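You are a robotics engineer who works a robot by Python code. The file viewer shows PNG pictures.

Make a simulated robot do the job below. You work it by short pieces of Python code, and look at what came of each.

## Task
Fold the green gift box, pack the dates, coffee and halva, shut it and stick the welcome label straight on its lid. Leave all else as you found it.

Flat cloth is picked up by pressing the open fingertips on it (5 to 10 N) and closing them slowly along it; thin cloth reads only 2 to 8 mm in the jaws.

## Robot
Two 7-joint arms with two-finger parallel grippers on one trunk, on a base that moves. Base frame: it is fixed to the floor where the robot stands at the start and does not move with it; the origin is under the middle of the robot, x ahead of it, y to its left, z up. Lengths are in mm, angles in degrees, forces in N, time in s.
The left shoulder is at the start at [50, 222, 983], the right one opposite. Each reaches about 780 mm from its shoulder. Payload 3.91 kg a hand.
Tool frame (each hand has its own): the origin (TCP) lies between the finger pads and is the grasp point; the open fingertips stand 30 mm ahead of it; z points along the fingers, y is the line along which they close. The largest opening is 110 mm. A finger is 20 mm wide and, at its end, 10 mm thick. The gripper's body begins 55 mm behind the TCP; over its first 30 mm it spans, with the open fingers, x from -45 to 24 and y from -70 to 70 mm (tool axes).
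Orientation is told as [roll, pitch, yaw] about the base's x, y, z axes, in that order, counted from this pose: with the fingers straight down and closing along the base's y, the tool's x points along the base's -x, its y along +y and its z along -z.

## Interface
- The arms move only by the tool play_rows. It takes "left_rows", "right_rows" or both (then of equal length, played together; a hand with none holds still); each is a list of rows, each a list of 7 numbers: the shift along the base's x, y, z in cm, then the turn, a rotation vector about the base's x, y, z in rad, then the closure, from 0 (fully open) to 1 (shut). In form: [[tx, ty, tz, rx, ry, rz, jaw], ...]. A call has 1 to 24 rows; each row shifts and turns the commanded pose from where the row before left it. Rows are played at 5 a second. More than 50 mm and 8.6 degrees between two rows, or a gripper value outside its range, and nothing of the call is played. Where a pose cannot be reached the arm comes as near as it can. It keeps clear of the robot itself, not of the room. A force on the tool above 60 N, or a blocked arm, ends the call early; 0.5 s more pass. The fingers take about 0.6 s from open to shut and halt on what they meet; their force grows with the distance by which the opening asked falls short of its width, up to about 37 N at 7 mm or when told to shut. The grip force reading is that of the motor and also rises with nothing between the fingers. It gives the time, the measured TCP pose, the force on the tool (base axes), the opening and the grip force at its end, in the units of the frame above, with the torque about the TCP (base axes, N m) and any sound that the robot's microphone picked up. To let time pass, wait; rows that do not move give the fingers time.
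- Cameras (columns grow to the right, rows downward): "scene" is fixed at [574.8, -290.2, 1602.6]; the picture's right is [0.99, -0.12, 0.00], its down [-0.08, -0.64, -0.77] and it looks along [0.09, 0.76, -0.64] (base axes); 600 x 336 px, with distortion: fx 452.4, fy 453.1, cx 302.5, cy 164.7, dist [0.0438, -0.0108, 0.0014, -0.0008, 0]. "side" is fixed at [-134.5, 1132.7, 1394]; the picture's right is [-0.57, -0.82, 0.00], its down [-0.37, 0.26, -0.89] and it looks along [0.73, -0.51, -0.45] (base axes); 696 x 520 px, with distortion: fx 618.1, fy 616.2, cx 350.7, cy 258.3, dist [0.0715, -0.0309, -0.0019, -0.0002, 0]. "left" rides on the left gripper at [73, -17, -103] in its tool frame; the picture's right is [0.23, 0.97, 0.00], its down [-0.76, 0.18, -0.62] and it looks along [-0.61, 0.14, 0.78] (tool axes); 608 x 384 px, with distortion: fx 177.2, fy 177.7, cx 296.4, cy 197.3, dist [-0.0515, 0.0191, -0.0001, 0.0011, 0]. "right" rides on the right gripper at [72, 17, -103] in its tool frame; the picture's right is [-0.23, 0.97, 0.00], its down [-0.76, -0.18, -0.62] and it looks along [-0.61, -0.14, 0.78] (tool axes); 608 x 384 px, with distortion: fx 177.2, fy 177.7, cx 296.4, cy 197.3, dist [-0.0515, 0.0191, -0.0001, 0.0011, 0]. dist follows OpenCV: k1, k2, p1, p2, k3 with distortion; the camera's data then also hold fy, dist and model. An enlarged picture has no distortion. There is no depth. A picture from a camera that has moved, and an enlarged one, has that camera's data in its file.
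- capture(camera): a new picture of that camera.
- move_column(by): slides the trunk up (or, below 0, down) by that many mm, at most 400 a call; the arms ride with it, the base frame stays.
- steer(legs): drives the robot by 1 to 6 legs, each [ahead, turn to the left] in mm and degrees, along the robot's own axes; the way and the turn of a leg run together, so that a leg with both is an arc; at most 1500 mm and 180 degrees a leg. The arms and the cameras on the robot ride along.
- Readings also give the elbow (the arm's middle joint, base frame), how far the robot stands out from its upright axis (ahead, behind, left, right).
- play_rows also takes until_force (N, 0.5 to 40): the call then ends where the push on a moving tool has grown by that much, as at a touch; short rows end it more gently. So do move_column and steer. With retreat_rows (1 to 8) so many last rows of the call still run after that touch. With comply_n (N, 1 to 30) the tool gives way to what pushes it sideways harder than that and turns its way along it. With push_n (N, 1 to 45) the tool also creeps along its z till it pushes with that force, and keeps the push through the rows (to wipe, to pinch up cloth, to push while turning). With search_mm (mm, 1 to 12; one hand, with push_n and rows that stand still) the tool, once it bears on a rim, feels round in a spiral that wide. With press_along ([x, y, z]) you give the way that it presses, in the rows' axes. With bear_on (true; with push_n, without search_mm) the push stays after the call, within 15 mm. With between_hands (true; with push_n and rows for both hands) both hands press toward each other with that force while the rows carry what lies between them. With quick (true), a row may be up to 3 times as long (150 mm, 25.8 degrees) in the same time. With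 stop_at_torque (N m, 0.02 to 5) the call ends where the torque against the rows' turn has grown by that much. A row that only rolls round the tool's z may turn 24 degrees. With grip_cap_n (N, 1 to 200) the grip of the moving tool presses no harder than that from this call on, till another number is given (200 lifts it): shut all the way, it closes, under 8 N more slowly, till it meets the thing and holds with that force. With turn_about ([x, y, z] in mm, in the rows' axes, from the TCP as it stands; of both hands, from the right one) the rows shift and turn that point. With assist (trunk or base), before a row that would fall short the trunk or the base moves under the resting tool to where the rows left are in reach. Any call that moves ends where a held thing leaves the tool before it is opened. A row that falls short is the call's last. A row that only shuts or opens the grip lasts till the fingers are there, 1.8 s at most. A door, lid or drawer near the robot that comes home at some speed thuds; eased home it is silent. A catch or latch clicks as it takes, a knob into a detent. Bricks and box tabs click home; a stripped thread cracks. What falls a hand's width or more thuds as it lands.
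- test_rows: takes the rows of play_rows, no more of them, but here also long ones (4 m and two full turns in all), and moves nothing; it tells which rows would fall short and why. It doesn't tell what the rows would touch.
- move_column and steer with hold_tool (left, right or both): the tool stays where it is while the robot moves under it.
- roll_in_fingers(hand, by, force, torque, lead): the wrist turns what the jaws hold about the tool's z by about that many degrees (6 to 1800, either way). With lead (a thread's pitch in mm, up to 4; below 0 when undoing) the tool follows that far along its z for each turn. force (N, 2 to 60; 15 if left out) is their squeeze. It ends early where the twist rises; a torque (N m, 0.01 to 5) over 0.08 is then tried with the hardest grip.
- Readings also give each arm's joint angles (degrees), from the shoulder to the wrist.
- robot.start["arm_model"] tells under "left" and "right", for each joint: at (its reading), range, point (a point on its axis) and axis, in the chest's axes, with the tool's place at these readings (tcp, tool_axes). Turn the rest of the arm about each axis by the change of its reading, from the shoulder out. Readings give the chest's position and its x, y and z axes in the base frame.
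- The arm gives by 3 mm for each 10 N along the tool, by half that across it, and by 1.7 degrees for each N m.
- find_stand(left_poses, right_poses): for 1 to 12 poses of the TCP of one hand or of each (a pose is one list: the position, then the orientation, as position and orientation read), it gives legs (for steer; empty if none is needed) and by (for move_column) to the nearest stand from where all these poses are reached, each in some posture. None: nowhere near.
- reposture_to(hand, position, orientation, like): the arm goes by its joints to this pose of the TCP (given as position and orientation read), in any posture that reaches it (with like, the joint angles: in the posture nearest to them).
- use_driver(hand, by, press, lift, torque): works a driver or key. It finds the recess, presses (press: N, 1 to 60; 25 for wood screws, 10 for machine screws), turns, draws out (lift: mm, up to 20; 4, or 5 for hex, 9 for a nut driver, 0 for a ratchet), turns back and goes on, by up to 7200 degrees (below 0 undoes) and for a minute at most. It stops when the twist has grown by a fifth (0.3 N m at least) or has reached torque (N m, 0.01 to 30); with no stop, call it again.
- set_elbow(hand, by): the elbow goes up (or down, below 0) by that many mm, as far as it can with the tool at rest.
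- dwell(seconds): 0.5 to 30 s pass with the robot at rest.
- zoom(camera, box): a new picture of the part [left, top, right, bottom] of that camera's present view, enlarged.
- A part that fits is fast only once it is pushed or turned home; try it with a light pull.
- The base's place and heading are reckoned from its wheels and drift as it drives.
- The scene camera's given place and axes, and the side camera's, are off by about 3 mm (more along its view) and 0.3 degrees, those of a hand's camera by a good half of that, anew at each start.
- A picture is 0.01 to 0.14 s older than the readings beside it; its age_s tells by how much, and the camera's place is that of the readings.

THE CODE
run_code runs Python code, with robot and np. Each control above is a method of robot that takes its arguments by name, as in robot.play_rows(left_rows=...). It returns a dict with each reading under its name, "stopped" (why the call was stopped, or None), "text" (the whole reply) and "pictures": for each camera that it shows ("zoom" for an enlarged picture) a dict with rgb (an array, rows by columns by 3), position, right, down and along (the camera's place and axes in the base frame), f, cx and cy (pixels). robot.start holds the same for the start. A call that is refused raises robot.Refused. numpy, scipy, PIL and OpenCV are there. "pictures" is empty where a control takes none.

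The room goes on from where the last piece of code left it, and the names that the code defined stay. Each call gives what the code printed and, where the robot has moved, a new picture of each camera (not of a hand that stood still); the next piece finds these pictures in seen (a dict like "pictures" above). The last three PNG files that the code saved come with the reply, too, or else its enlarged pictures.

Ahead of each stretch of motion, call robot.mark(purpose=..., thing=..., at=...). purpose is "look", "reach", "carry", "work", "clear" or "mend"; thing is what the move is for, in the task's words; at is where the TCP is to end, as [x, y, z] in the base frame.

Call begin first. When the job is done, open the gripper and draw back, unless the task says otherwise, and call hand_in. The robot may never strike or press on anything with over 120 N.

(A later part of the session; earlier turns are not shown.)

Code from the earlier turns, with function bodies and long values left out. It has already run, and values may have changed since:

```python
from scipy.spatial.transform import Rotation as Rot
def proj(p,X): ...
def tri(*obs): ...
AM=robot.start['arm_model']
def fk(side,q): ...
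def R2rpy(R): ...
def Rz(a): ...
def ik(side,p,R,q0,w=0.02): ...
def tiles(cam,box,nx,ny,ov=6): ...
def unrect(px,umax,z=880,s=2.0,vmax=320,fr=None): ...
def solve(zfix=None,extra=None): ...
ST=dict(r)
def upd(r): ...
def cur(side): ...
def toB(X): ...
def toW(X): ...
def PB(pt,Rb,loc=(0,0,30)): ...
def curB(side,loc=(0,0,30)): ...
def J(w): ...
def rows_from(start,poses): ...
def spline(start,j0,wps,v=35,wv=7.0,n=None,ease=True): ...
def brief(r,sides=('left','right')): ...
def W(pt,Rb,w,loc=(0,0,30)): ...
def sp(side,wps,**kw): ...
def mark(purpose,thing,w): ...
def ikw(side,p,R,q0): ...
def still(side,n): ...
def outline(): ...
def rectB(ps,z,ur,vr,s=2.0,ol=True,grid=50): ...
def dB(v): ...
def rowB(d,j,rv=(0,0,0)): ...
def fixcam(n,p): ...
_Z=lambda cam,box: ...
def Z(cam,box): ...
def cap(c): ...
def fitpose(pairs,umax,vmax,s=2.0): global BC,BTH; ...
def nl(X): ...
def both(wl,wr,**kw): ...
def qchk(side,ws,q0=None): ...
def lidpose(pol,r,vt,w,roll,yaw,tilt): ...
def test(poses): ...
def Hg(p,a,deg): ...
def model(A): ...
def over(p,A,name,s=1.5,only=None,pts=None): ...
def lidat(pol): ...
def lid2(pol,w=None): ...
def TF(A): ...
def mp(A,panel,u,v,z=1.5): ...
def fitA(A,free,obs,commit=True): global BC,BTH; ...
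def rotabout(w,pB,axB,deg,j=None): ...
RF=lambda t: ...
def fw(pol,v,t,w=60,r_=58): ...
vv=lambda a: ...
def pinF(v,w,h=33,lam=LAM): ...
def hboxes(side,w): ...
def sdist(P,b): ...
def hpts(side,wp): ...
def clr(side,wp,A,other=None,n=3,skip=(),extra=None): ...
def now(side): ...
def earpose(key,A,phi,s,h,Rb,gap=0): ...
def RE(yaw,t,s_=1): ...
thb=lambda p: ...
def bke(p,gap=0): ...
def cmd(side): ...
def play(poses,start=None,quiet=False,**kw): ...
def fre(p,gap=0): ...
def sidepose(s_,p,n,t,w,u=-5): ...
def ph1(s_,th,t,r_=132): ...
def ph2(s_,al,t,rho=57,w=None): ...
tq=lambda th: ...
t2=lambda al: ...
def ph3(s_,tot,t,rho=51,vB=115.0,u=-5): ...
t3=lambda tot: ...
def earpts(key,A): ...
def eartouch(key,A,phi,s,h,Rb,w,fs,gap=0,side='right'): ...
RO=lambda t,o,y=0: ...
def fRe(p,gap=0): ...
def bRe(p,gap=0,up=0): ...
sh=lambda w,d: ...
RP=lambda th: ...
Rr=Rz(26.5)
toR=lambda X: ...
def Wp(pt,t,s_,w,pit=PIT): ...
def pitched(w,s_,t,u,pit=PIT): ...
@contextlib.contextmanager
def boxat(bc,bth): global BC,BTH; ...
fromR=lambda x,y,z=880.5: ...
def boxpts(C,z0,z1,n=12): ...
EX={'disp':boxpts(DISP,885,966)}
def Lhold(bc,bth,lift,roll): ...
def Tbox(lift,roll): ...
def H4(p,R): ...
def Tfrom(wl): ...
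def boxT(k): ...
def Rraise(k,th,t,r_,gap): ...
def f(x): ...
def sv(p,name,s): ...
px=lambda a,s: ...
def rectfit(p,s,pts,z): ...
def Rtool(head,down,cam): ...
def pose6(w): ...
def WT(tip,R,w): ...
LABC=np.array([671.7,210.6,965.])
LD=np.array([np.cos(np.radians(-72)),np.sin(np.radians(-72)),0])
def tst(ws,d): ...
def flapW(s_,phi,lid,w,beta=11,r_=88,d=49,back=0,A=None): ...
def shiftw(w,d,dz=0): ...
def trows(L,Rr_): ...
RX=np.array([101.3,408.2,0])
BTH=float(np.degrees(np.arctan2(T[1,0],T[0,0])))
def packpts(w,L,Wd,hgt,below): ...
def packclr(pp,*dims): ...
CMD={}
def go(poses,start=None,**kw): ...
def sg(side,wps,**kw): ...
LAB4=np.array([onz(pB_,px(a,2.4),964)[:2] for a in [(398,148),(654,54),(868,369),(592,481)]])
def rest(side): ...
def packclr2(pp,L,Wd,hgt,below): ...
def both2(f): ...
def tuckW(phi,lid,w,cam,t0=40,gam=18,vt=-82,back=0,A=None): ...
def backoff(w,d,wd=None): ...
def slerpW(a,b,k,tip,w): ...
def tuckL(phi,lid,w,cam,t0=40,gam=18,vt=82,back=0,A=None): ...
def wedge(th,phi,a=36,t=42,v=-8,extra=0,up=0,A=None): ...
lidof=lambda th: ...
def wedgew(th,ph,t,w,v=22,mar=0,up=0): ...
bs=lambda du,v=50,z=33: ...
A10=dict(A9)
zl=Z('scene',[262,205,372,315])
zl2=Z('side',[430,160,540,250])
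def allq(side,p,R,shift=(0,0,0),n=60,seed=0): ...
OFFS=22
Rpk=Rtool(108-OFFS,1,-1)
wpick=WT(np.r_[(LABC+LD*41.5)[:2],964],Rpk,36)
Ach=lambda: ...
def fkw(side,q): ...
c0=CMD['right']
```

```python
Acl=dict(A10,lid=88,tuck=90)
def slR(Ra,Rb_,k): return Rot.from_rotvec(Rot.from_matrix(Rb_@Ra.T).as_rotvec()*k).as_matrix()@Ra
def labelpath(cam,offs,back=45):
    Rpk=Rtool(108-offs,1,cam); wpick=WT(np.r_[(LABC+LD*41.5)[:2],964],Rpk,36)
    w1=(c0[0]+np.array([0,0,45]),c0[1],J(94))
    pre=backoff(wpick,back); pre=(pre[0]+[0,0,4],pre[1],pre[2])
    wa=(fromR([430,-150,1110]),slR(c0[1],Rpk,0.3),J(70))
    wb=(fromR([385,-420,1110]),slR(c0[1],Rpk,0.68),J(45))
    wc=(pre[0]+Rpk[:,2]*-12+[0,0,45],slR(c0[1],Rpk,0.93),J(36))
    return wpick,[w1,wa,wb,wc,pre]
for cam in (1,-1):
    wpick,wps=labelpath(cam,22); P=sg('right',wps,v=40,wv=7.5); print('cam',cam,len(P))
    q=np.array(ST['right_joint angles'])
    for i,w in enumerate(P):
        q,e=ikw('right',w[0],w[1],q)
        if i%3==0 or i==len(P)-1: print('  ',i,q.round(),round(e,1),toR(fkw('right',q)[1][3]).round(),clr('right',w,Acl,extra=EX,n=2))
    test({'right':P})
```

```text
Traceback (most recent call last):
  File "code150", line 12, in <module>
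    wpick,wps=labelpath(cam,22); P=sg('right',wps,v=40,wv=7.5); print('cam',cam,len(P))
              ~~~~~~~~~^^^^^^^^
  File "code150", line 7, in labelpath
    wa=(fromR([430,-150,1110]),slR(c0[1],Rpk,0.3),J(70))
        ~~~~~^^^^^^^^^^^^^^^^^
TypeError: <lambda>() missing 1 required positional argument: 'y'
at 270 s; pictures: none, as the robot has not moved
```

```python
fR=lambda x: Rr@np.array(x,float)+RX
def labelpath(cam,offs,back=45):
    Rpk=Rtool(108-offs,1,cam); wpick=WT(np.r_[(LABC+LD*41.5)[:2],964],Rpk,36)
    w1=(c0[0]+np.array([0,0,45]),c0[1],J(94))
    pre=backoff(wpick,back); pre=(pre[0]+[0,0,4],pre[1],pre[2])
    wa=(fR([430,-150,1100]),slR(c0[1],Rpk,0.3),J(70))
    wb=(fR([385,-420,1100]),slR(c0[1],Rpk,0.68),J(45))
    wc=(pre[0]+Rpk[:,2]*-12+[0,0,45],slR(c0[1],Rpk,0.93),J(36))
    return wpick,[w1,wa,wb,wc,pre]
for cam in (1,-1):
    wpick,wps=labelpath(cam,22); P=sg('right',wps,v=40,wv=7.5); print('cam',cam,len(P))
    q=np.array(ST['right_joint angles'])
    for i,w in enumerate(P):
        q,e=ikw('right',w[0],w[1],q)
        if i%3==0 or i==len(P)-1: print('  ',i,q.round(),round(e,1),toR(fkw('right',q)[1][3]).round(),clr('right',w,Acl,extra=EX,n=2))
    test({'right':P})
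```

```text
cam 1 25
   0 [ 119.    7. -112.   84.  113.  -71.  -32.] 0.0 [ 316. -234. 1246.] [(16.0, 'f', 'tip+'), (21.3, 'lid', 'tip-')]
   3 [ 118.   15. -104.   84.  118.  -78.  -29.] 0.0 [ 311. -277. 1243.] [(66.0, 'f', 'tip+'), (68.2, 'lid', 'tip-')]
   6 [117.  36. -97.  93. 125. -81. -24.] 0.0 [ 277. -376. 1222.] [(98.2, 'iR', 'tip-'), (98.6, 'lid', 'tip-')]
   9 [112.  57. -92.  97. 133. -85. -22.] 0.0 [ 215. -458. 1176.] [(125.9, 'sR', 'tip-'), (127.6, 'f', 'tip-')]
   12 [105.  75. -87.  91. 142. -91. -23.] 0.0 [ 144. -500. 1136.] [(103.8, 'disp', 'tip-'), (119.8, 'label', 'fing-')]
   15 [ 97.  84. -84.  77. 152. -99. -23.] 0.0 [ 100. -512. 1118.] [(89.2, 'disp', 'tip-'), (90.6, 'label', 'tip-')]
   18 [  84.   86.  -79.   58.  162. -106.  -21.] 0.0 [  92. -513. 1109.] [(76.6, 'label', 'tip-'), (77.1, 'disp', 'tip-')]
   21 [  37.   79.  -30.   40.  161. -111.  -15.] 0.0 [ 106. -508. 1065.] [(45.6, 'label', 'tip-'), (74.7, 'disp', 'tip-')]
   24 [   7.   65.   14.   47.  146. -103.   -2.] 0.0 [  86. -490.  992.] [(24.7, 'label', 'tip-'), (25.8, 'table', '')]
TEST: every row is in reach
cam -1 21
   0 [ 119.    7. -112.   84.  113.  -71.  -32.] 0.0 [ 316. -234. 1246.] [(16.1, 'f', 'tip+'), (21.6, 'lid', 'tip-')]
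   3 [ 122.   19. -105.   95.  108.  -72.  -33.] 0.0 [ 296. -298. 1259.] [(64.6, 'f', 'tip+'), (67.0, 'lid', 'tip+')]
   6 [ 125.   50. -100.  116.  102.  -69.  -45.] 0.0 [ 221. -435. 1224.] [(112.0, 'f', 'tip+'), (112.5, 'sR', 'tip+')]
   9 [122.  81. -96. 123. 106. -64. -74.] 0.0 [ 107. -509. 1142.] [(124.0, 'disp', 'tip+'), (144.2, 'label', 'fing+')]
   12 [ 121.  101.  -98.  112.  125.  -65. -115.] 0.0 [  20. -514. 1087.] [(85.7, 'disp', 'tip+'), (87.4, 'label', 'tip+')]
   15 [ 132.  105. -112.   87.  143.  -78. -149.] 0.0 [  11. -510. 1064.] [(79.7, 'disp', 'tip+'), (79.9, 'label', 'tip+')]
   18 [ 170.  110. -147.   60.  145.  -96. -171.] 7.7 [  51. -501. 1015.] [(41.6, 'label', 'tip+'), (72.9, 'disp', 'tip+')]
   20 [ 170.  119. -147.   63.  143.  -94. -172.] 29.4 [  44. -484.  975.] [(24.7, 'label', 'tip+'), (25.8, 'table', '')]
TEST: right hand would fall short: row 19, 20, 21 (row 19: joint 3, 7 at its end (1 is at the shoulder); short by 10.0 mm and 2.0 degrees; another posture of the arm reaches the last pose; with assist the robot looks for a place from which the rows are in reach)
at 270 s; pictures: scene, side
```

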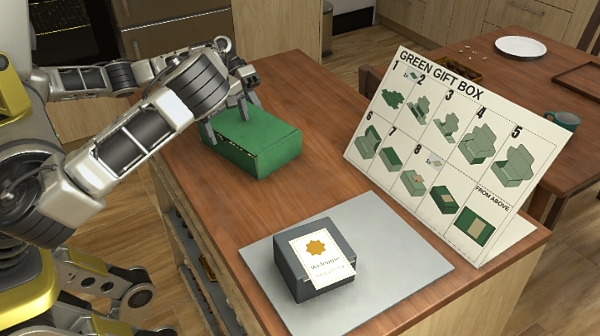

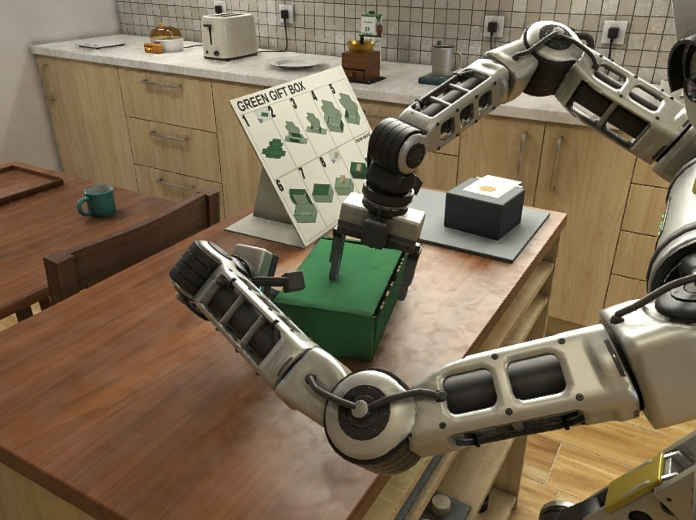

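```python
w1=(c0[0]+np.array([0,0,45]),c0[1],J(94))
mark('clear','lid of the green gift box',w1)
r=go({'right':[(c0[0]+np.array([0,0,z]),c0[1],J(94)) for z in (8,24,45)]})
ps=cap('scene'); pd=cap('side')
c=proj(ps,toW([0,0,60]))[0]; c2=proj(pd,toW([0,0,60]))[0]
zs=Z('scene',[c[0]-80,c[1]-60,c[0]+80,c[1]+50]); zd=Z('side',[c2[0]-100,c2[1]-90,c2[0]+100,c2[1]+70])
sv(zs,'a.png',1.6); sv(zd,'b.png',1.5)
```

```text
right tipB [-47.1  24.4 108.9] zdir [ 16.   0. -99.] F(B) [ 0.2 -0.5  0.5] T(B)*100 [ 4.4 -0.9 -3. ] w 94.6 q [ 122.    6. -114.   84.  117.  -71.  -33.]
t: 271.3 | right joints allow a turn about the tool's z of: [230.0, -140.0]
at 271 s; pictures: scene, right, side, a.png, b.png
```

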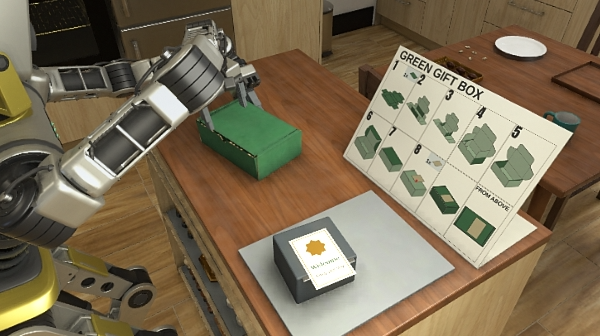

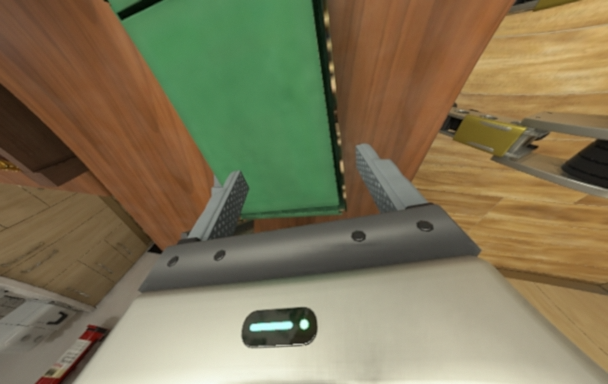

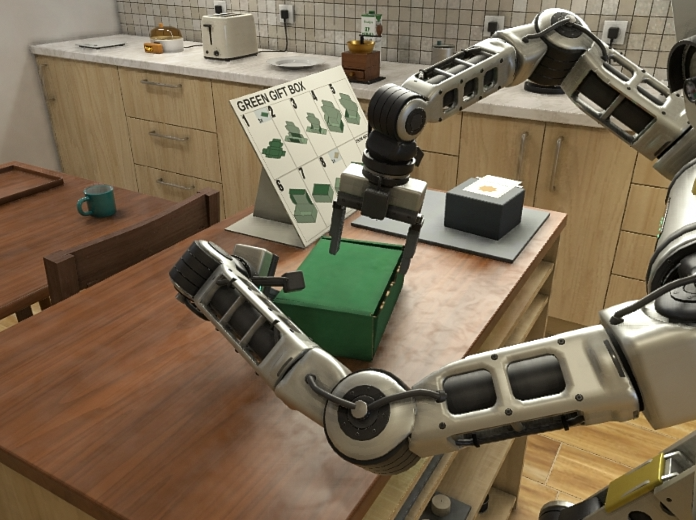

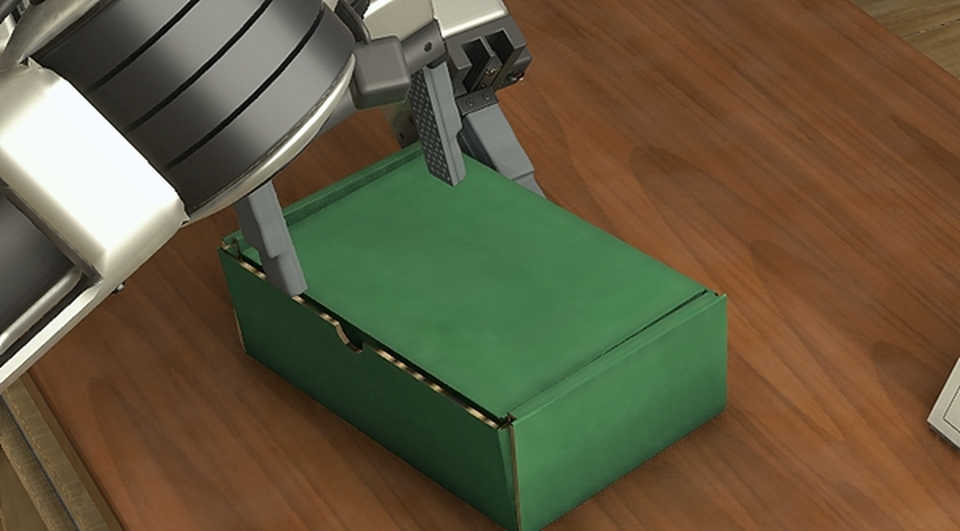

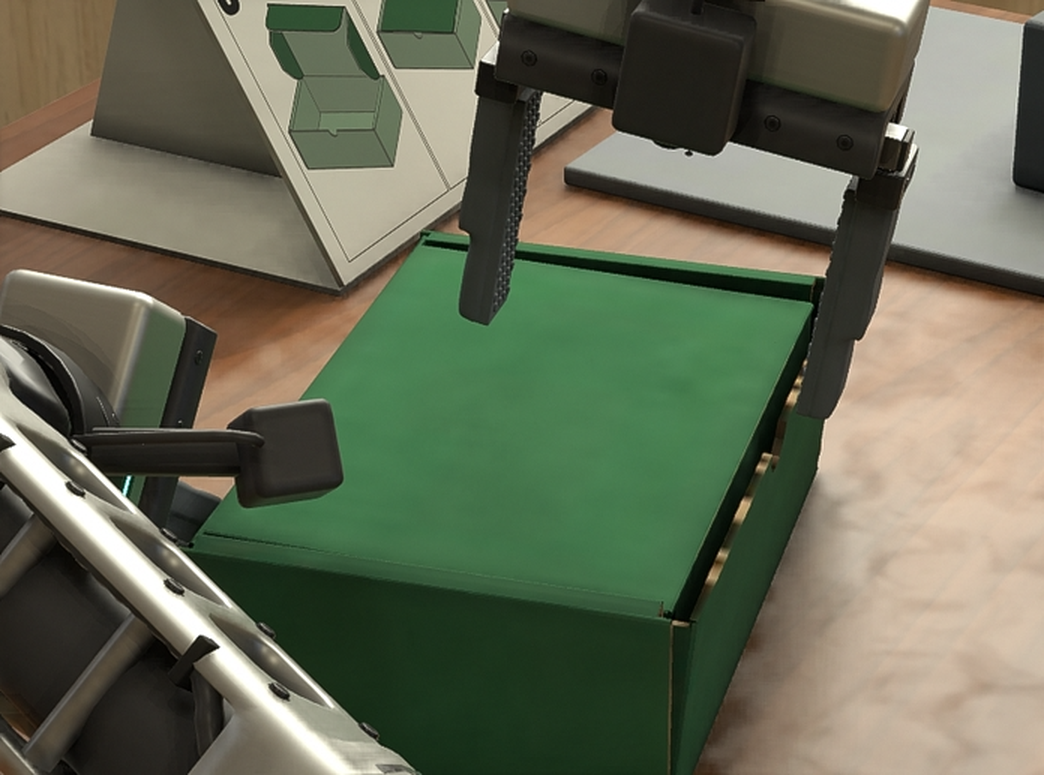

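```python
OFFS=26; c1=CMD['right']
wpick,wps=labelpath(1,OFFS,back=42); P=sg('right',wps[1:],v=40,wv=7.5); print(len(P))
q=np.array(ST['right_joint angles']); mn=[]
for i,w in enumerate(P):
    q,e=ikw('right',w[0],w[1],q); mn.append(clr('right',w,Acl,extra=EX,n=1)[0][0])
print(q.round(),np.round(mn))
if test({'right':P}):
    mark('reach','welcome label',P[-1]); r=go({'right':P}); print(ST['right_elbow'],toR(ST['right_elbow']))
    pr=cap('right'); sv(pr,'c.png',2)
    zl=Z('scene',[262,205,402,335]); sv(zl,'a.png',1.6)
    zl2=Z('side',[430,150,560,250]); sv(zl2,'b.png',1.5)
```

```text
24
[ -1.  60.  29.  56. 139. -99.   3.] [ 43.  59.  71.  82.  92.  98. 105. 114. 129. 147. 125. 102.  90.  88.  90.  91.  86.  76.  62.  50.  42.  34.  25.  21.]
TEST: every row is in reach
right tipB [-239.8 -481.9   91.8] zdir [75. 67. -4.] F(B) [-0.1 -0.3 -0.8] T(B)*100 [1.3 1.6 1. ] w 35.7 q [ 171.  117. -148.   62.  144.  -94.    4.]
t: 282.1 | right joints allow a turn about the tool's z of: [0.0, 0.0]
[362.2, -8.4, 969.8] [  47.6 -489.2  969.8]
at 282 s; pictures: scene, right, side, c.png, a.png, b.png
```

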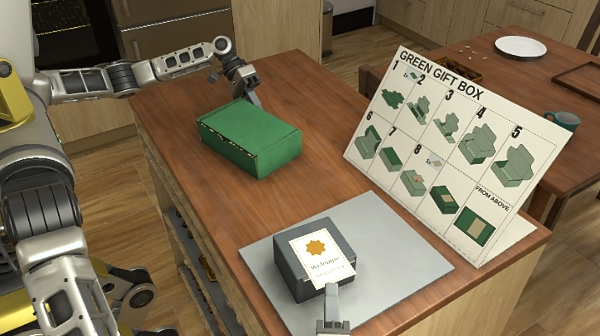

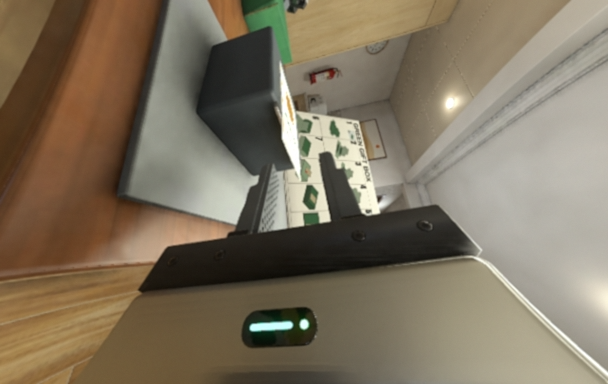

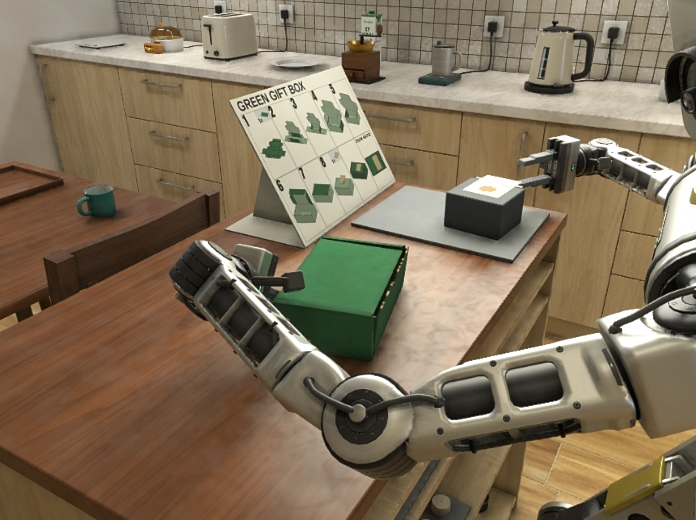

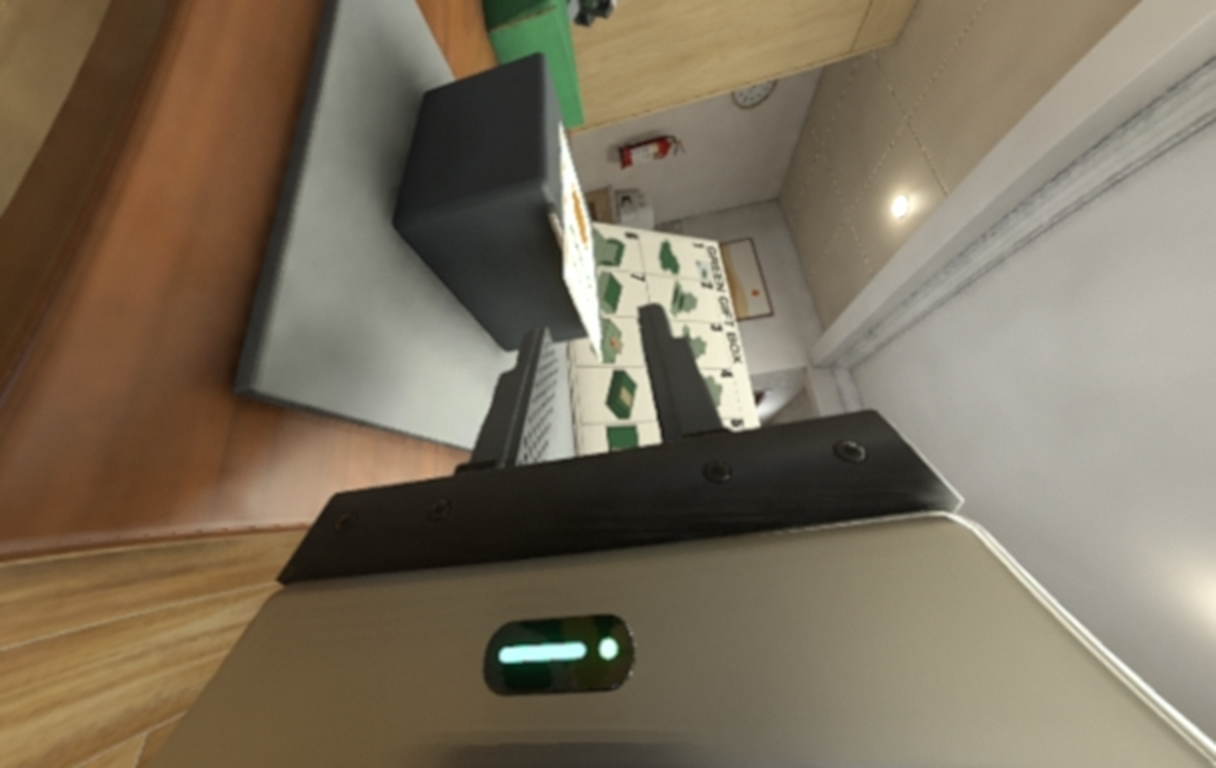

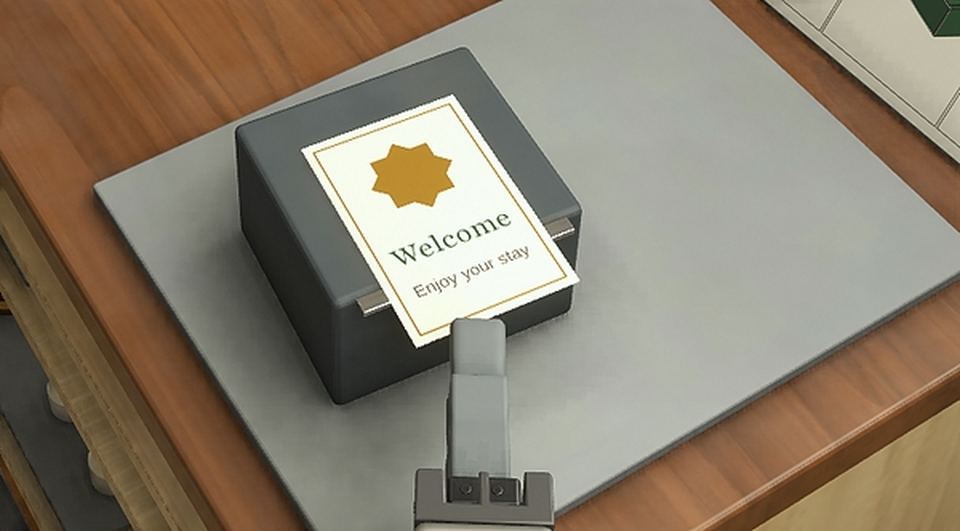

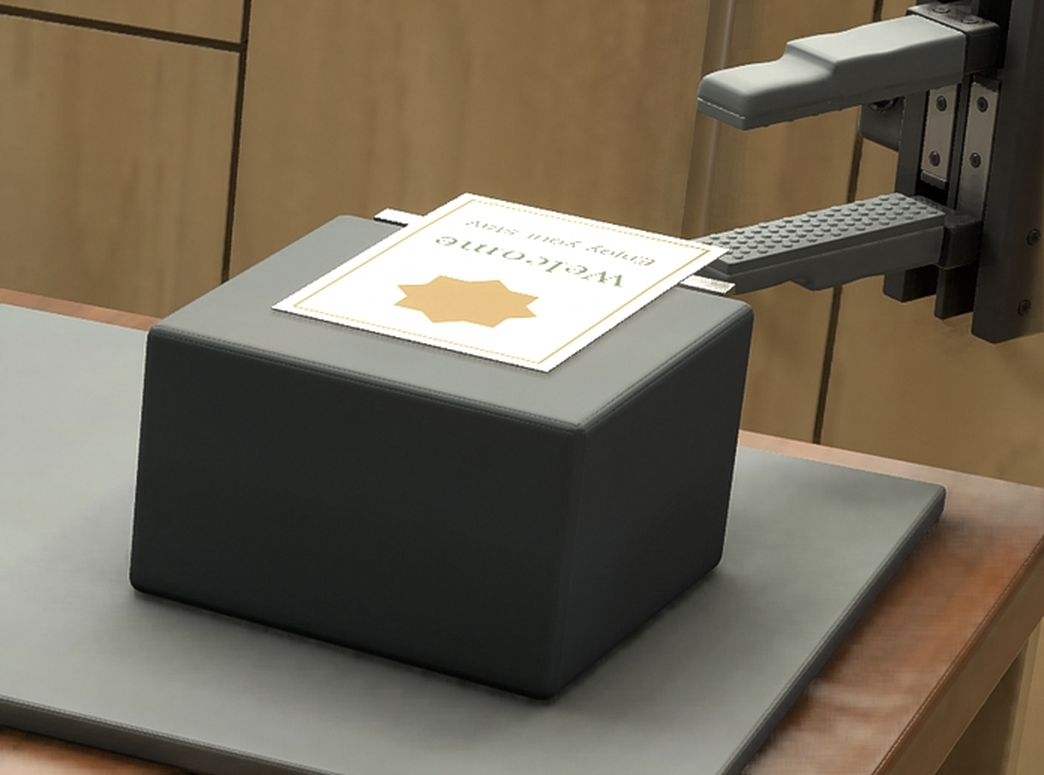

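```python
print(r['text']); print('cmd',CMD['right'][0],'cur',cur('right')[0])
camloc=np.array([72,17,-103.])
print('cam now',pr['position'],'from ST',cur('right')[0]+cur('right')[1]@camloc,'from cmd',CMD['right'][0]+CMD['right'][1]@camloc)
zr=Z('right',[255,50,345,190]); sv(zr,'c.png',1.6); print(zr['rgb'].shape)
```

```text
t: 282.1
left_position: [582.6, 766.3, 932.1]
left_orientation: [-51.9, 0.1, 31.6]
left_contact_force: [1.0, -0.3, -0.4]
left_ft_torque: [0.0, 0.0, 0.01]
left_width: 0.0
left_grip_force: 26.3
left_joint angles: [64.8, 24.9, -45.4, 59.2, 98.6, -79.5, 27.2]
left_elbow: [225.5, 847.1, 992.4]
right_position: [670.6, 98.9, 973.5]
right_orientation: [87.7, -0.1, -9.5]
right_contact_force: [0.1, -0.3, -0.8]
right_ft_torque: [0.0, 0.02, 0.01]
right_width: 35.7
right_grip_force: 0.2
right_joint angles: [170.7, 117.3, -147.8, 61.9, 144.2, -93.8, 4.4]
right_elbow: [362.2, -8.4, 969.8]
right joints allow a turn about the tool's z of: [0.0, 0.0]
trunk travel left (down, up): [-339.0, 143.0]
robot x, y, heading: [101.6, 408.4, 26.5]
stands out: [631.0, 293.0, 406.0, 738.0]
chest position: [101.1, 412.8, 1097.1]
chest axes: [[0.8952, 0.4457, 0.0], [-0.4457, 0.8952, 0.0], [0.0, 0.0, 1.0]]
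stops so far: 1
cmd [674.5  99.8 969.3] cur [670.6  98.9 973.5]
cam now [581.1   8.8 995.2] from ST [582.7  10.  994.5] from cmd [588.9   8.2 988.1]
(384, 608, 3)
at 282 s; pictures: c.png
```

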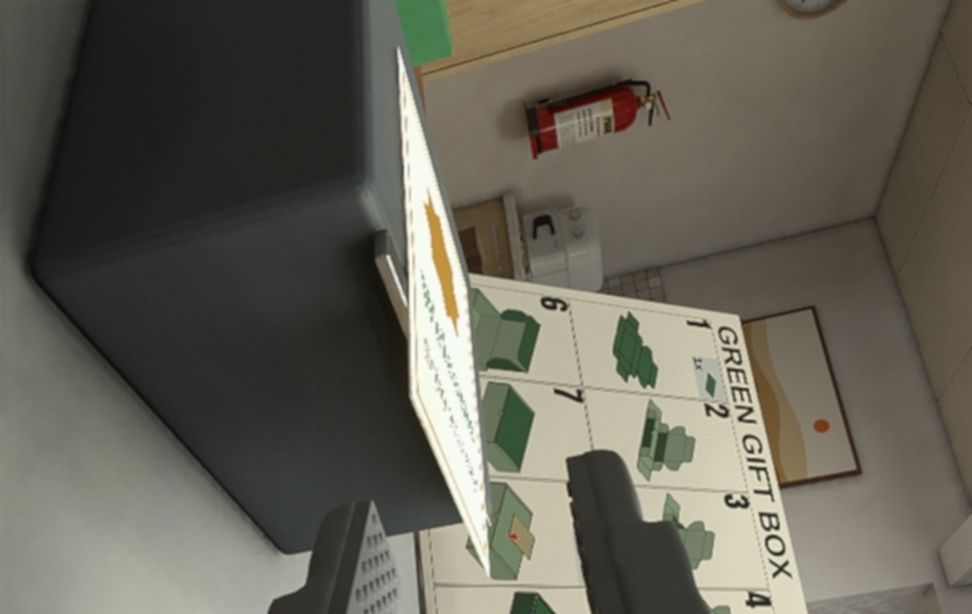

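```python
obs={'starL':((398,46),(301,150),(548,372)),'freeL':((411,397),(416,348),(729,249)),'freeR':((490,575),(579,282),(467,193)),'plateL':((377,257),(365,314),(735,286))}
LT={}
for k,(a,b,c) in obs.items():
    X,e=tri((zr,px(a,1.6)),(zl,px(b,1.6)),(zl2,px(c,1.5))); X2,e2=tri((zr,px(a,1.6)),(zl,px(b,1.6))); X3,e3=tri((zl,px(b,1.6)),(zl2,px(c,1.5))); LT[k]=X
    print(k,X,e,X2,e2,X3,e3)
# fingertips seen by the same cameras
pc,Rc=cur('right')
for nm,loc in (('up tip inner camside',(10,17.85,30)),('low tip inner camside',(10,-17.85,30)),('up tip inner other',(-10,17.85,30))):
    X=pc+Rc@np.array(loc); print(nm,X,[((proj(p,X)[0]+0.5)*s-0.5).round() for p,s in ((zr,1.6),(zl,1.6),(zl2,1.5))])
CMD.pop('right',None)
qn=np.array(ST['right_joint angles'])
for offs in (26,30):
    Rpk=Rtool(108-offs,1,1); wpick=WT(np.r_[(LABC+LD*41.5)[:2],964],Rpk,36)
    qchk('right',[wpick]); print(trows(None,spline(cur('right'),J(36),[wpick],v=15)))
```

```text
starL [617.7 252.  966.3] [0.9, 0.2, 0.9] [617.7 251.  967.3] [0.0, 0.0] [617.6 252.1 965.7] [0.3, 0.3]
freeL [653.4 143.4 965.3] [0.8, 0.5, 0.6] [653.3 142.9 966. ] [0.5, 0.5] [652.9 143.9 965. ] [0.1, 0.1]
freeR [724.9 166.8 965.6] [0.9, 0.2, 0.8] [724.6 166.  966.6] [0.0, 0.0] [724.8 167.1 965. ] [0.1, 0.1]
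plateL [634.7 163.  964. ] [0.4, 0.5, 0.4] [635.  163.9 963.5] [0.0, 0.0] [634.6 163.  964.3] [0.3, 0.3]
up tip inner camside [665.8 130.8 990.1] [array([548., 459.]), array([455., 334.]), array([736., 136.])]
low tip inner camside [665.6 129.4 954.4] [array([369., 498.]), array([452., 391.]), array([723., 262.])]
up tip inner other [685.5 127.5 990.1] [array([565., 548.]), array([506., 336.]), array([687., 115.])]
[ 170.  122. -147.   72.  141.  -86.    8.] 14.5 elbowB [-572. -378.   66.]
right hand would fall short: row 1, 2, 3, 4 (row 1: joint 1, 3 at its end (1 is at the shoulder); short by 10.0 mm and 0.0 degrees; another posture of the arm reaches the last pose; with assist the robot looks for a place from which the rows are in reach)
[ 170.  123. -147.   73.  141.  -84.    8.] 3.9 elbowB [-572. -376.   63.]
right hand would fall short: row 3 (row 3: joint 1, 3 at its end (1 is at the shoulder); short by 13.0 mm and 1.0 degrees; another posture of the arm reaches the last pose; with assist the robot looks for a place from which the rows are in reach)
at 282 s; pictures: scene, side
```

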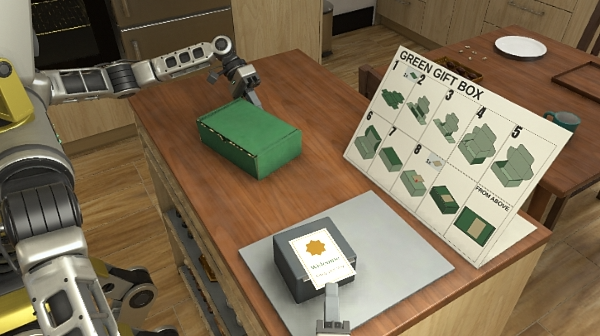

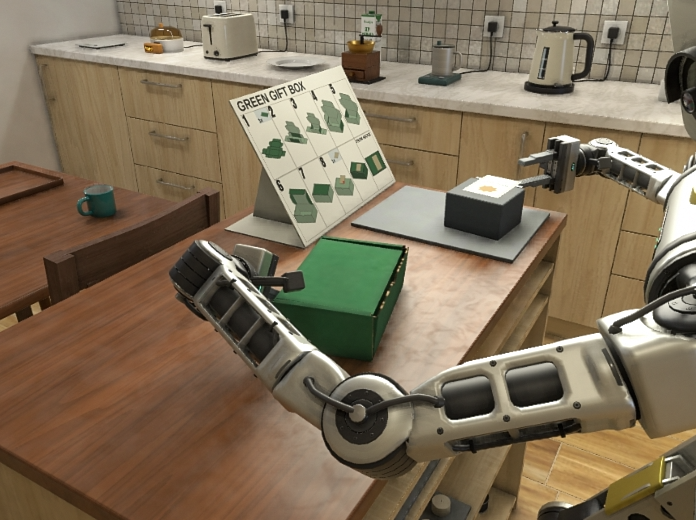

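```python
LC=np.array([671.6,209.6,965.5]); 
def iks(side,w,q0,shift=(0,0,0),yaw=0):
    A=Rz(yaw)@Ach(); C=np.array(ST['chest position'])+Ach()@np.array(shift,float)
    q,e=ik(side,A.T@(w[0]-C),A.T@w[1],np.array(q0,float)); rg=np.array(AM[side]['range'])
    return q,e,np.minimum(q-rg[:,0],rg[:,1]-q).min(),toR(A@fk(side,q)[2][3]+C)
for dz in (0,-30,-60,-100):
    for offs in (26,30,34,38,42):
        w=WT(LC+LD*41,Rtool(108-offs,1,1),36); q,e,m,el=iks('right',w,qn,(0,0,dz))
        print(dz,offs,q.round(),round(e,1),round(m,1),el.round())
for offs in (26,32,38):
    for sft in ((0,0,0),(0,0,-60),(-120,0,0)):
        wq=WT(toW([-40,-19.5,88]),Rtool(BTH-offs,6,1),0)
        S=allq('right',wq[0],wq[1],shift=sft,n=25); S2=sorted(S,key=lambda a:-a[2][2])
        print(offs,sft,'best',round(S[0][0]),S[0][1].round(),S[0][2].round(),'highest',round(S2[0][0]),S2[0][1].round(),S2[0][2].round())
```

```text
0 26 [ 170.  122. -147.   72.  141.  -86.    8.] 14.0 0.0 [  42. -476.  948.]
0 30 [ 170.  123. -147.   72.  141.  -84.    8.] 3.4 0.0 [  42. -474.  945.]
0 34 [ 164.  122. -145.   76.  144.  -78.    6.] 0.0 1.5 [  26. -477.  951.]
0 38 [ 160.  124. -142.   81.  142.  -73.    8.] 0.0 5.4 [  13. -471.  943.]
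0 42 [ 157.  127. -138.   85.  140.  -68.   10.] 0.0 8.5 [   1. -464.  936.]
-30 26 [ 170.  118. -147.   72.  144.  -86.   10.] 9.2 0.0 [  45. -485.  934.]
-30 30 [ 167.  117. -147.   73.  147.  -82.    8.] 0.1 0.0 [  39. -487.  939.]
-30 34 [ 161.  119. -142.   78.  147.  -76.    9.] 0.0 4.7 [  23. -484.  936.]
-30 38 [ 158.  122. -138.   83.  144.  -71.   12.] 0.0 8.8 [  11. -478.  926.]
-30 42 [ 156.  125. -135.   88.  141.  -67.   14.] 0.0 11.9 [  -0. -471.  918.]
-60 26 [ 170.  115. -147.   72.  148.  -85.   12.] 4.9 0.0 [  48. -493.  922.]
-60 30 [ 161.  113. -144.   75.  152.  -79.    9.] 0.0 3.1 [  34. -497.  933.]
-60 34 [ 159.  116. -139.   80.  148.  -75.   12.] 0.0 8.3 [  22. -491.  920.]
-60 38 [ 157.  120. -135.   85.  144.  -71.   15.] 0.0 12.2 [  11. -484.  908.]
-60 42 [ 155.  122. -132.   89.  141.  -66.   18.] 0.0 15.2 [   1. -477.  899.]
-100 26 [ 159.  105. -145.   72.  160.  -82.    9.] 0.0 2.5 [  44. -509.  932.]
-100 30 [ 158.  109. -139.   77.  154.  -78.   14.] 0.0 8.4 [  34. -503.  911.]
-100 34 [ 157.  113. -134.   81.  149.  -74.   17.] 0.0 12.8 [  24. -497.  896.]
-100 38 [ 156.  116. -130.   86.  145.  -70.   21.] 0.0 14.3 [  15. -491.  884.]
-100 42 [ 154.  119. -127.   90.  141.  -66.   24.] 0.0 15.7 [   5. -485.  873.]
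26 (0, 0, 0) best 21 [ 28.  -2. -60. 113. -56. -92. 144.] [ 198. -193.  838.] highest 2 [ 106.   -5. -124.  113. -149.  113.   46.] [ 338. -178. 1170.]
26 (0, 0, -60) best 16 [ 36.  -5. -58. 116. 129.  99. -43.] [ 234. -177.  805.] highest 7 [ 118.   -3. -120.  116.   40. -108. -136.] [ 318. -185. 1168.]
26 (-120, 0, 0) best 22 [ 100.    0. -123.   90.   21.  -93. -147.] [ 226. -203. 1140.] highest 22 [ 100.    0. -123.   90.   21.  -93. -147.] [ 226. -203. 1140.]
32 (0, 0, 0) best 17 [ 31.  -4. -62. 108. -58. -98. 147.] [ 211. -179.  848.] highest 2 [ 108.  -10. -125.  108. -140.  113.   50.] [ 331. -153. 1178.]
32 (0, 0, -60) best 12 [ 33. -11. -56. 111. 121.  98. -45.] [ 218. -146.  801.] highest 3 [ 117.   -7. -120.  111.   46. -112. -135.] [ 317. -167. 1164.]
32 (-120, 0, 0) best 20 [ 48.  -3. -59.  85. 138.  88. -21.] [ 157. -185.  905.] highest 18 [  98.   -3. -120.   85.   23.  -97. -150.] [ 227. -187. 1127.]
38 (0, 0, 0) best 13 [ 28. -10. -58. 102. -66. -98. 146.] [ 196. -148.  846.] highest 1 [ 109.  -14. -126.  102. -132.  114.   52.] [ 325. -132. 1181.]
38 (0, 0, -60) best 9 [  35.  -14.  -56.  106.  -63. -102.  138.] [ 224. -131.  810.] highest 3 [ 119.  -11. -121.  106. -127.  112.   47.] [ 309. -144. 1169.]
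38 (-120, 0, 0) best 15 [ 47.  -8. -57.  78. 133.  91. -20.] [ 154. -158.  908.] highest 9 [  96.   -6. -118.   78. -155.  101.   29.] [ 225. -169. 1117.]
at 282 s; pictures: none, as the robot has not moved
```

```python
LC=np.array([671.3,209.4,965.]); OFFS=38
Rpk=Rtool(108-OFFS,0.5,1); wpick=WT(LC+LD*42,Rpk,24)
tipc=cur('right')[0]+cur('right')[1][:,2]*30
mid=WT((tipc+LC+LD*42)/2*np.array([1,1,0])+[0,0,967],slR(cur('right')[1],Rpk,0.75),30)
Pa=spline(cur('right'),J(36),[mid,wpick],v=10,wv=3)
print(len(Pa),trows(None,Pa)); qchk('right',Pa)
for w in Pa: print(clr('right',w,Acl,extra=EX,n=3))
wl=(wpick[0]+LD*25+[0,0,30],Rpk,1.); wl2=(wpick[0]+LD*20+[0,0,120],Rpk,1.)
print(trows(None,Pa+[wl,wl2]))
qa,e,m,el=iks('right',wpick,[160,124,-142,81,142,-73,8]); qb,e,m,el=iks('right',wl2,qa); print(qb.round(),e,m)
wq=WT(toW([-50,-19.5,150]),Rtool(BTH-OFFS,4,1),0)
print(robot.find_stand(right_poses=[pose6(wq),pose6(WT(toW([-40,-19.5,88]),Rtool(BTH-OFFS,6,1),0))])['text'])
qc,e,m,el=iks('right',wq,[30,-8,-58,102,115,98,-34]); print(qc.round(),e,m,el)
for s in np.linspace(0,1,11):
    q=qb+(qc-qb)*s; (p,R),pts=fkw('right',q); wp=(p,R,1.)
    print('  ',round(s,1),'tcpR',toR(p).round(),'z',(Rr.T@R[:,2]*100).round(),'y',(R[:,1]*100).round(),'elb',toR(pts[3]).round(),clr('right',wp,Acl,extra={'disp':EX['disp']},n=2))
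```

```text
6 every row is in reach
[ 166.  117. -147.   65.  147.  -89.    3.] 0.0 elbowB [-579. -390.   91.]
[ 163.  119. -145.   69.  147.  -85.    4.] 0.0 elbowB [-588. -385.   86.]
[ 161.  121. -142.   73.  146.  -80.    5.] 0.0 elbowB [-596. -378.   78.]
[ 160.  122. -142.   76.  145.  -77.    6.] 0.0 elbowB [-599. -373.   73.]
[ 159.  123. -142.   78.  145.  -74.    6.] 0.0 elbowB [-601. -371.   69.]
[ 159.  124. -142.   80.  144.  -72.    7.] 0.0 elbowB [-602. -369.   66.]
[(15.8, 'label', 'tip-'), (29.1, 'table', ''), (47.6, 'disp', 'tip-')]
[(12.1, 'label', 'tip-'), (26.6, 'table', ''), (41.5, 'disp', 'tip-')]
[(10.1, 'label', 'tip-'), (24.4, 'table', ''), (34.4, 'disp', 'tip-')]
[(9.8, 'label', 'tip-'), (22.9, 'table', ''), (27.2, 'disp', 'tip-')]
[(9.3, 'label', 'tip-'), (19.6, 'disp', 'tip-'), (21.8, 'table', '')]
[(8.8, 'label', 'tip-'), (13.8, 'disp', 'tip-'), (21.2, 'table', '')]
every row is in reach
[ 154.  113. -128.   81.  148.  -73.   20.] 0.007314300586209502 15.659278756698086
legs: []
by: 0.0
[ 32. -14. -57. 107. 113. 101. -43.] 0.008406069404576328 9.415195289056676 [ 214.1 -132.   862.1]
   0.0 tcpR [ 390. -514. 1085.] z [73. 69. -1.] y [  0.   1. 100.] elb [  19. -499. 1002.] [(109.1, 'disp', 'body'), (141.2, 'table', '')]
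   0.1 tcpR [ 453. -506. 1128.] z [ 83.  54. -14.] y [-17.  26.  95.] elb [  38. -514. 1064.] [(132.0, 'disp', 'body'), (188.0, 'table', '')]
   0.2 tcpR [ 524. -456. 1160.] z [ 88.  45. -16.] y [-37.  44.  82.] elb [  81. -514. 1111.] [(140.4, 'disp', 'body'), (222.2, 'table', '')]
   0.3 tcpR [ 589. -367. 1170.] z [ 89.  45. -10.] y [-56.  50.  66.] elb [ 140. -500. 1137.] [(135.8, 'disp', 'cam'), (222.7, 'table', '')]
   0.4 tcpR [ 627. -253. 1161.] z [86. 51.  2.] y [-72.  45.  52.] elb [ 204. -472. 1135.] [(126.7, 'disp', 'wrist'), (181.5, 'sR', 'cam')]
   0.5 tcpR [ 631. -135. 1143.] z [80. 57. 19.] y [-82.  34.  46.] elb [ 260. -431. 1108.] [(91.9, 'sR', 'cam'), (95.2, 'iR', 'cam')]
   0.6 tcpR [ 604.  -38. 1128.] z [75. 55. 37.] y [-85.  22.  48.] elb [ 299. -381. 1060.] [(43.1, 'lid', 'cam'), (53.0, 'sR', 'wrist')]
   0.7 tcpR [ 563.   21. 1121.] z [75. 40. 52.] y [-80.  13.  58.] elb [ 314. -323. 1000.] [(11.9, 'f', 'wrist'), (15.7, 'lid', 'wrist')]
   0.8 tcpR [ 524.   38. 1112.] z [83. 13. 54.] y [-65.   8.  75.] elb [ 302. -260.  940.] [(24.4, 'f', 'wrist'), (28.6, 'lid', 'wrist')]
   0.9 tcpR [ 490.   24. 1085.] z [ 92. -18.  34.] y [-36.   5.  93.] elb [ 267. -195.  892.] [(33.5, 'f', 'body'), (36.0, 'lid', 'body')]
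   1.0 tcpR [ 450.   -1. 1033.] z [ 90. -43.  -7.] y [  7.   0. 100.] elb [ 214. -132.  862.] [(31.7, 'f', 'body'), (38.0, 'lid', 'body')]
at 282 s; pictures: scene, side
```

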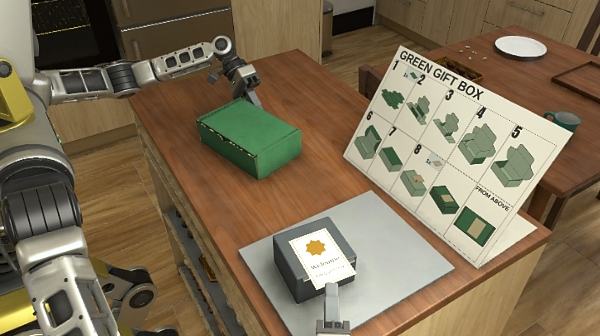

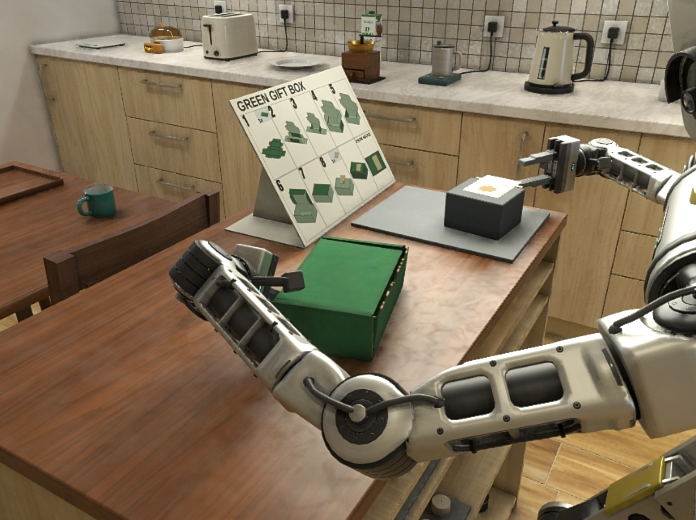

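```python
mark('reach','welcome label',wpick)
r=go({'right':Pa[:4]},start={'right':cur('right')})
print('aim',Pa[3][0],R2rpy(Pa[3][1]),'got',ST['right_position'],ST['right_orientation'],ST['chest position'])
pr=cap('right'); print('cam-derived',pr['position']-cur('right')[1]@camloc)
zr=Z('right',[245,60,345,210]); sv(zr,'c.png',1.6)
zl=Z('scene',[282,235,382,335]); sv(zl,'a.png',1.6)
zl2=Z('side',[450,150,560,230]); sv(zl2,'b.png',1.5)
```

```text
right tipB [-220.8 -463.7   85.4] zdir [84. 54. -2.] F(B) [ 0.4  0.7 -0.4] T(B)*100 [-1.4 -0.2  5. ] w 28.2 q [ 162.  125. -140.   77.  141.  -79.    8.]
t: 283.8 | right joints allow a turn about the tool's z of: [170.0, -180.0]
aim [671.4 126.3 966.6] [ 89.2  -0.  -18.2] got [669.5, 126.1, 966.4] [89.1, 0.1, -18.4] [101.1, 412.8, 1097.1]
cam-derived [668.8 125.6 966.2]
at 284 s; pictures: scene, right, side, c.png, a.png, b.png
```

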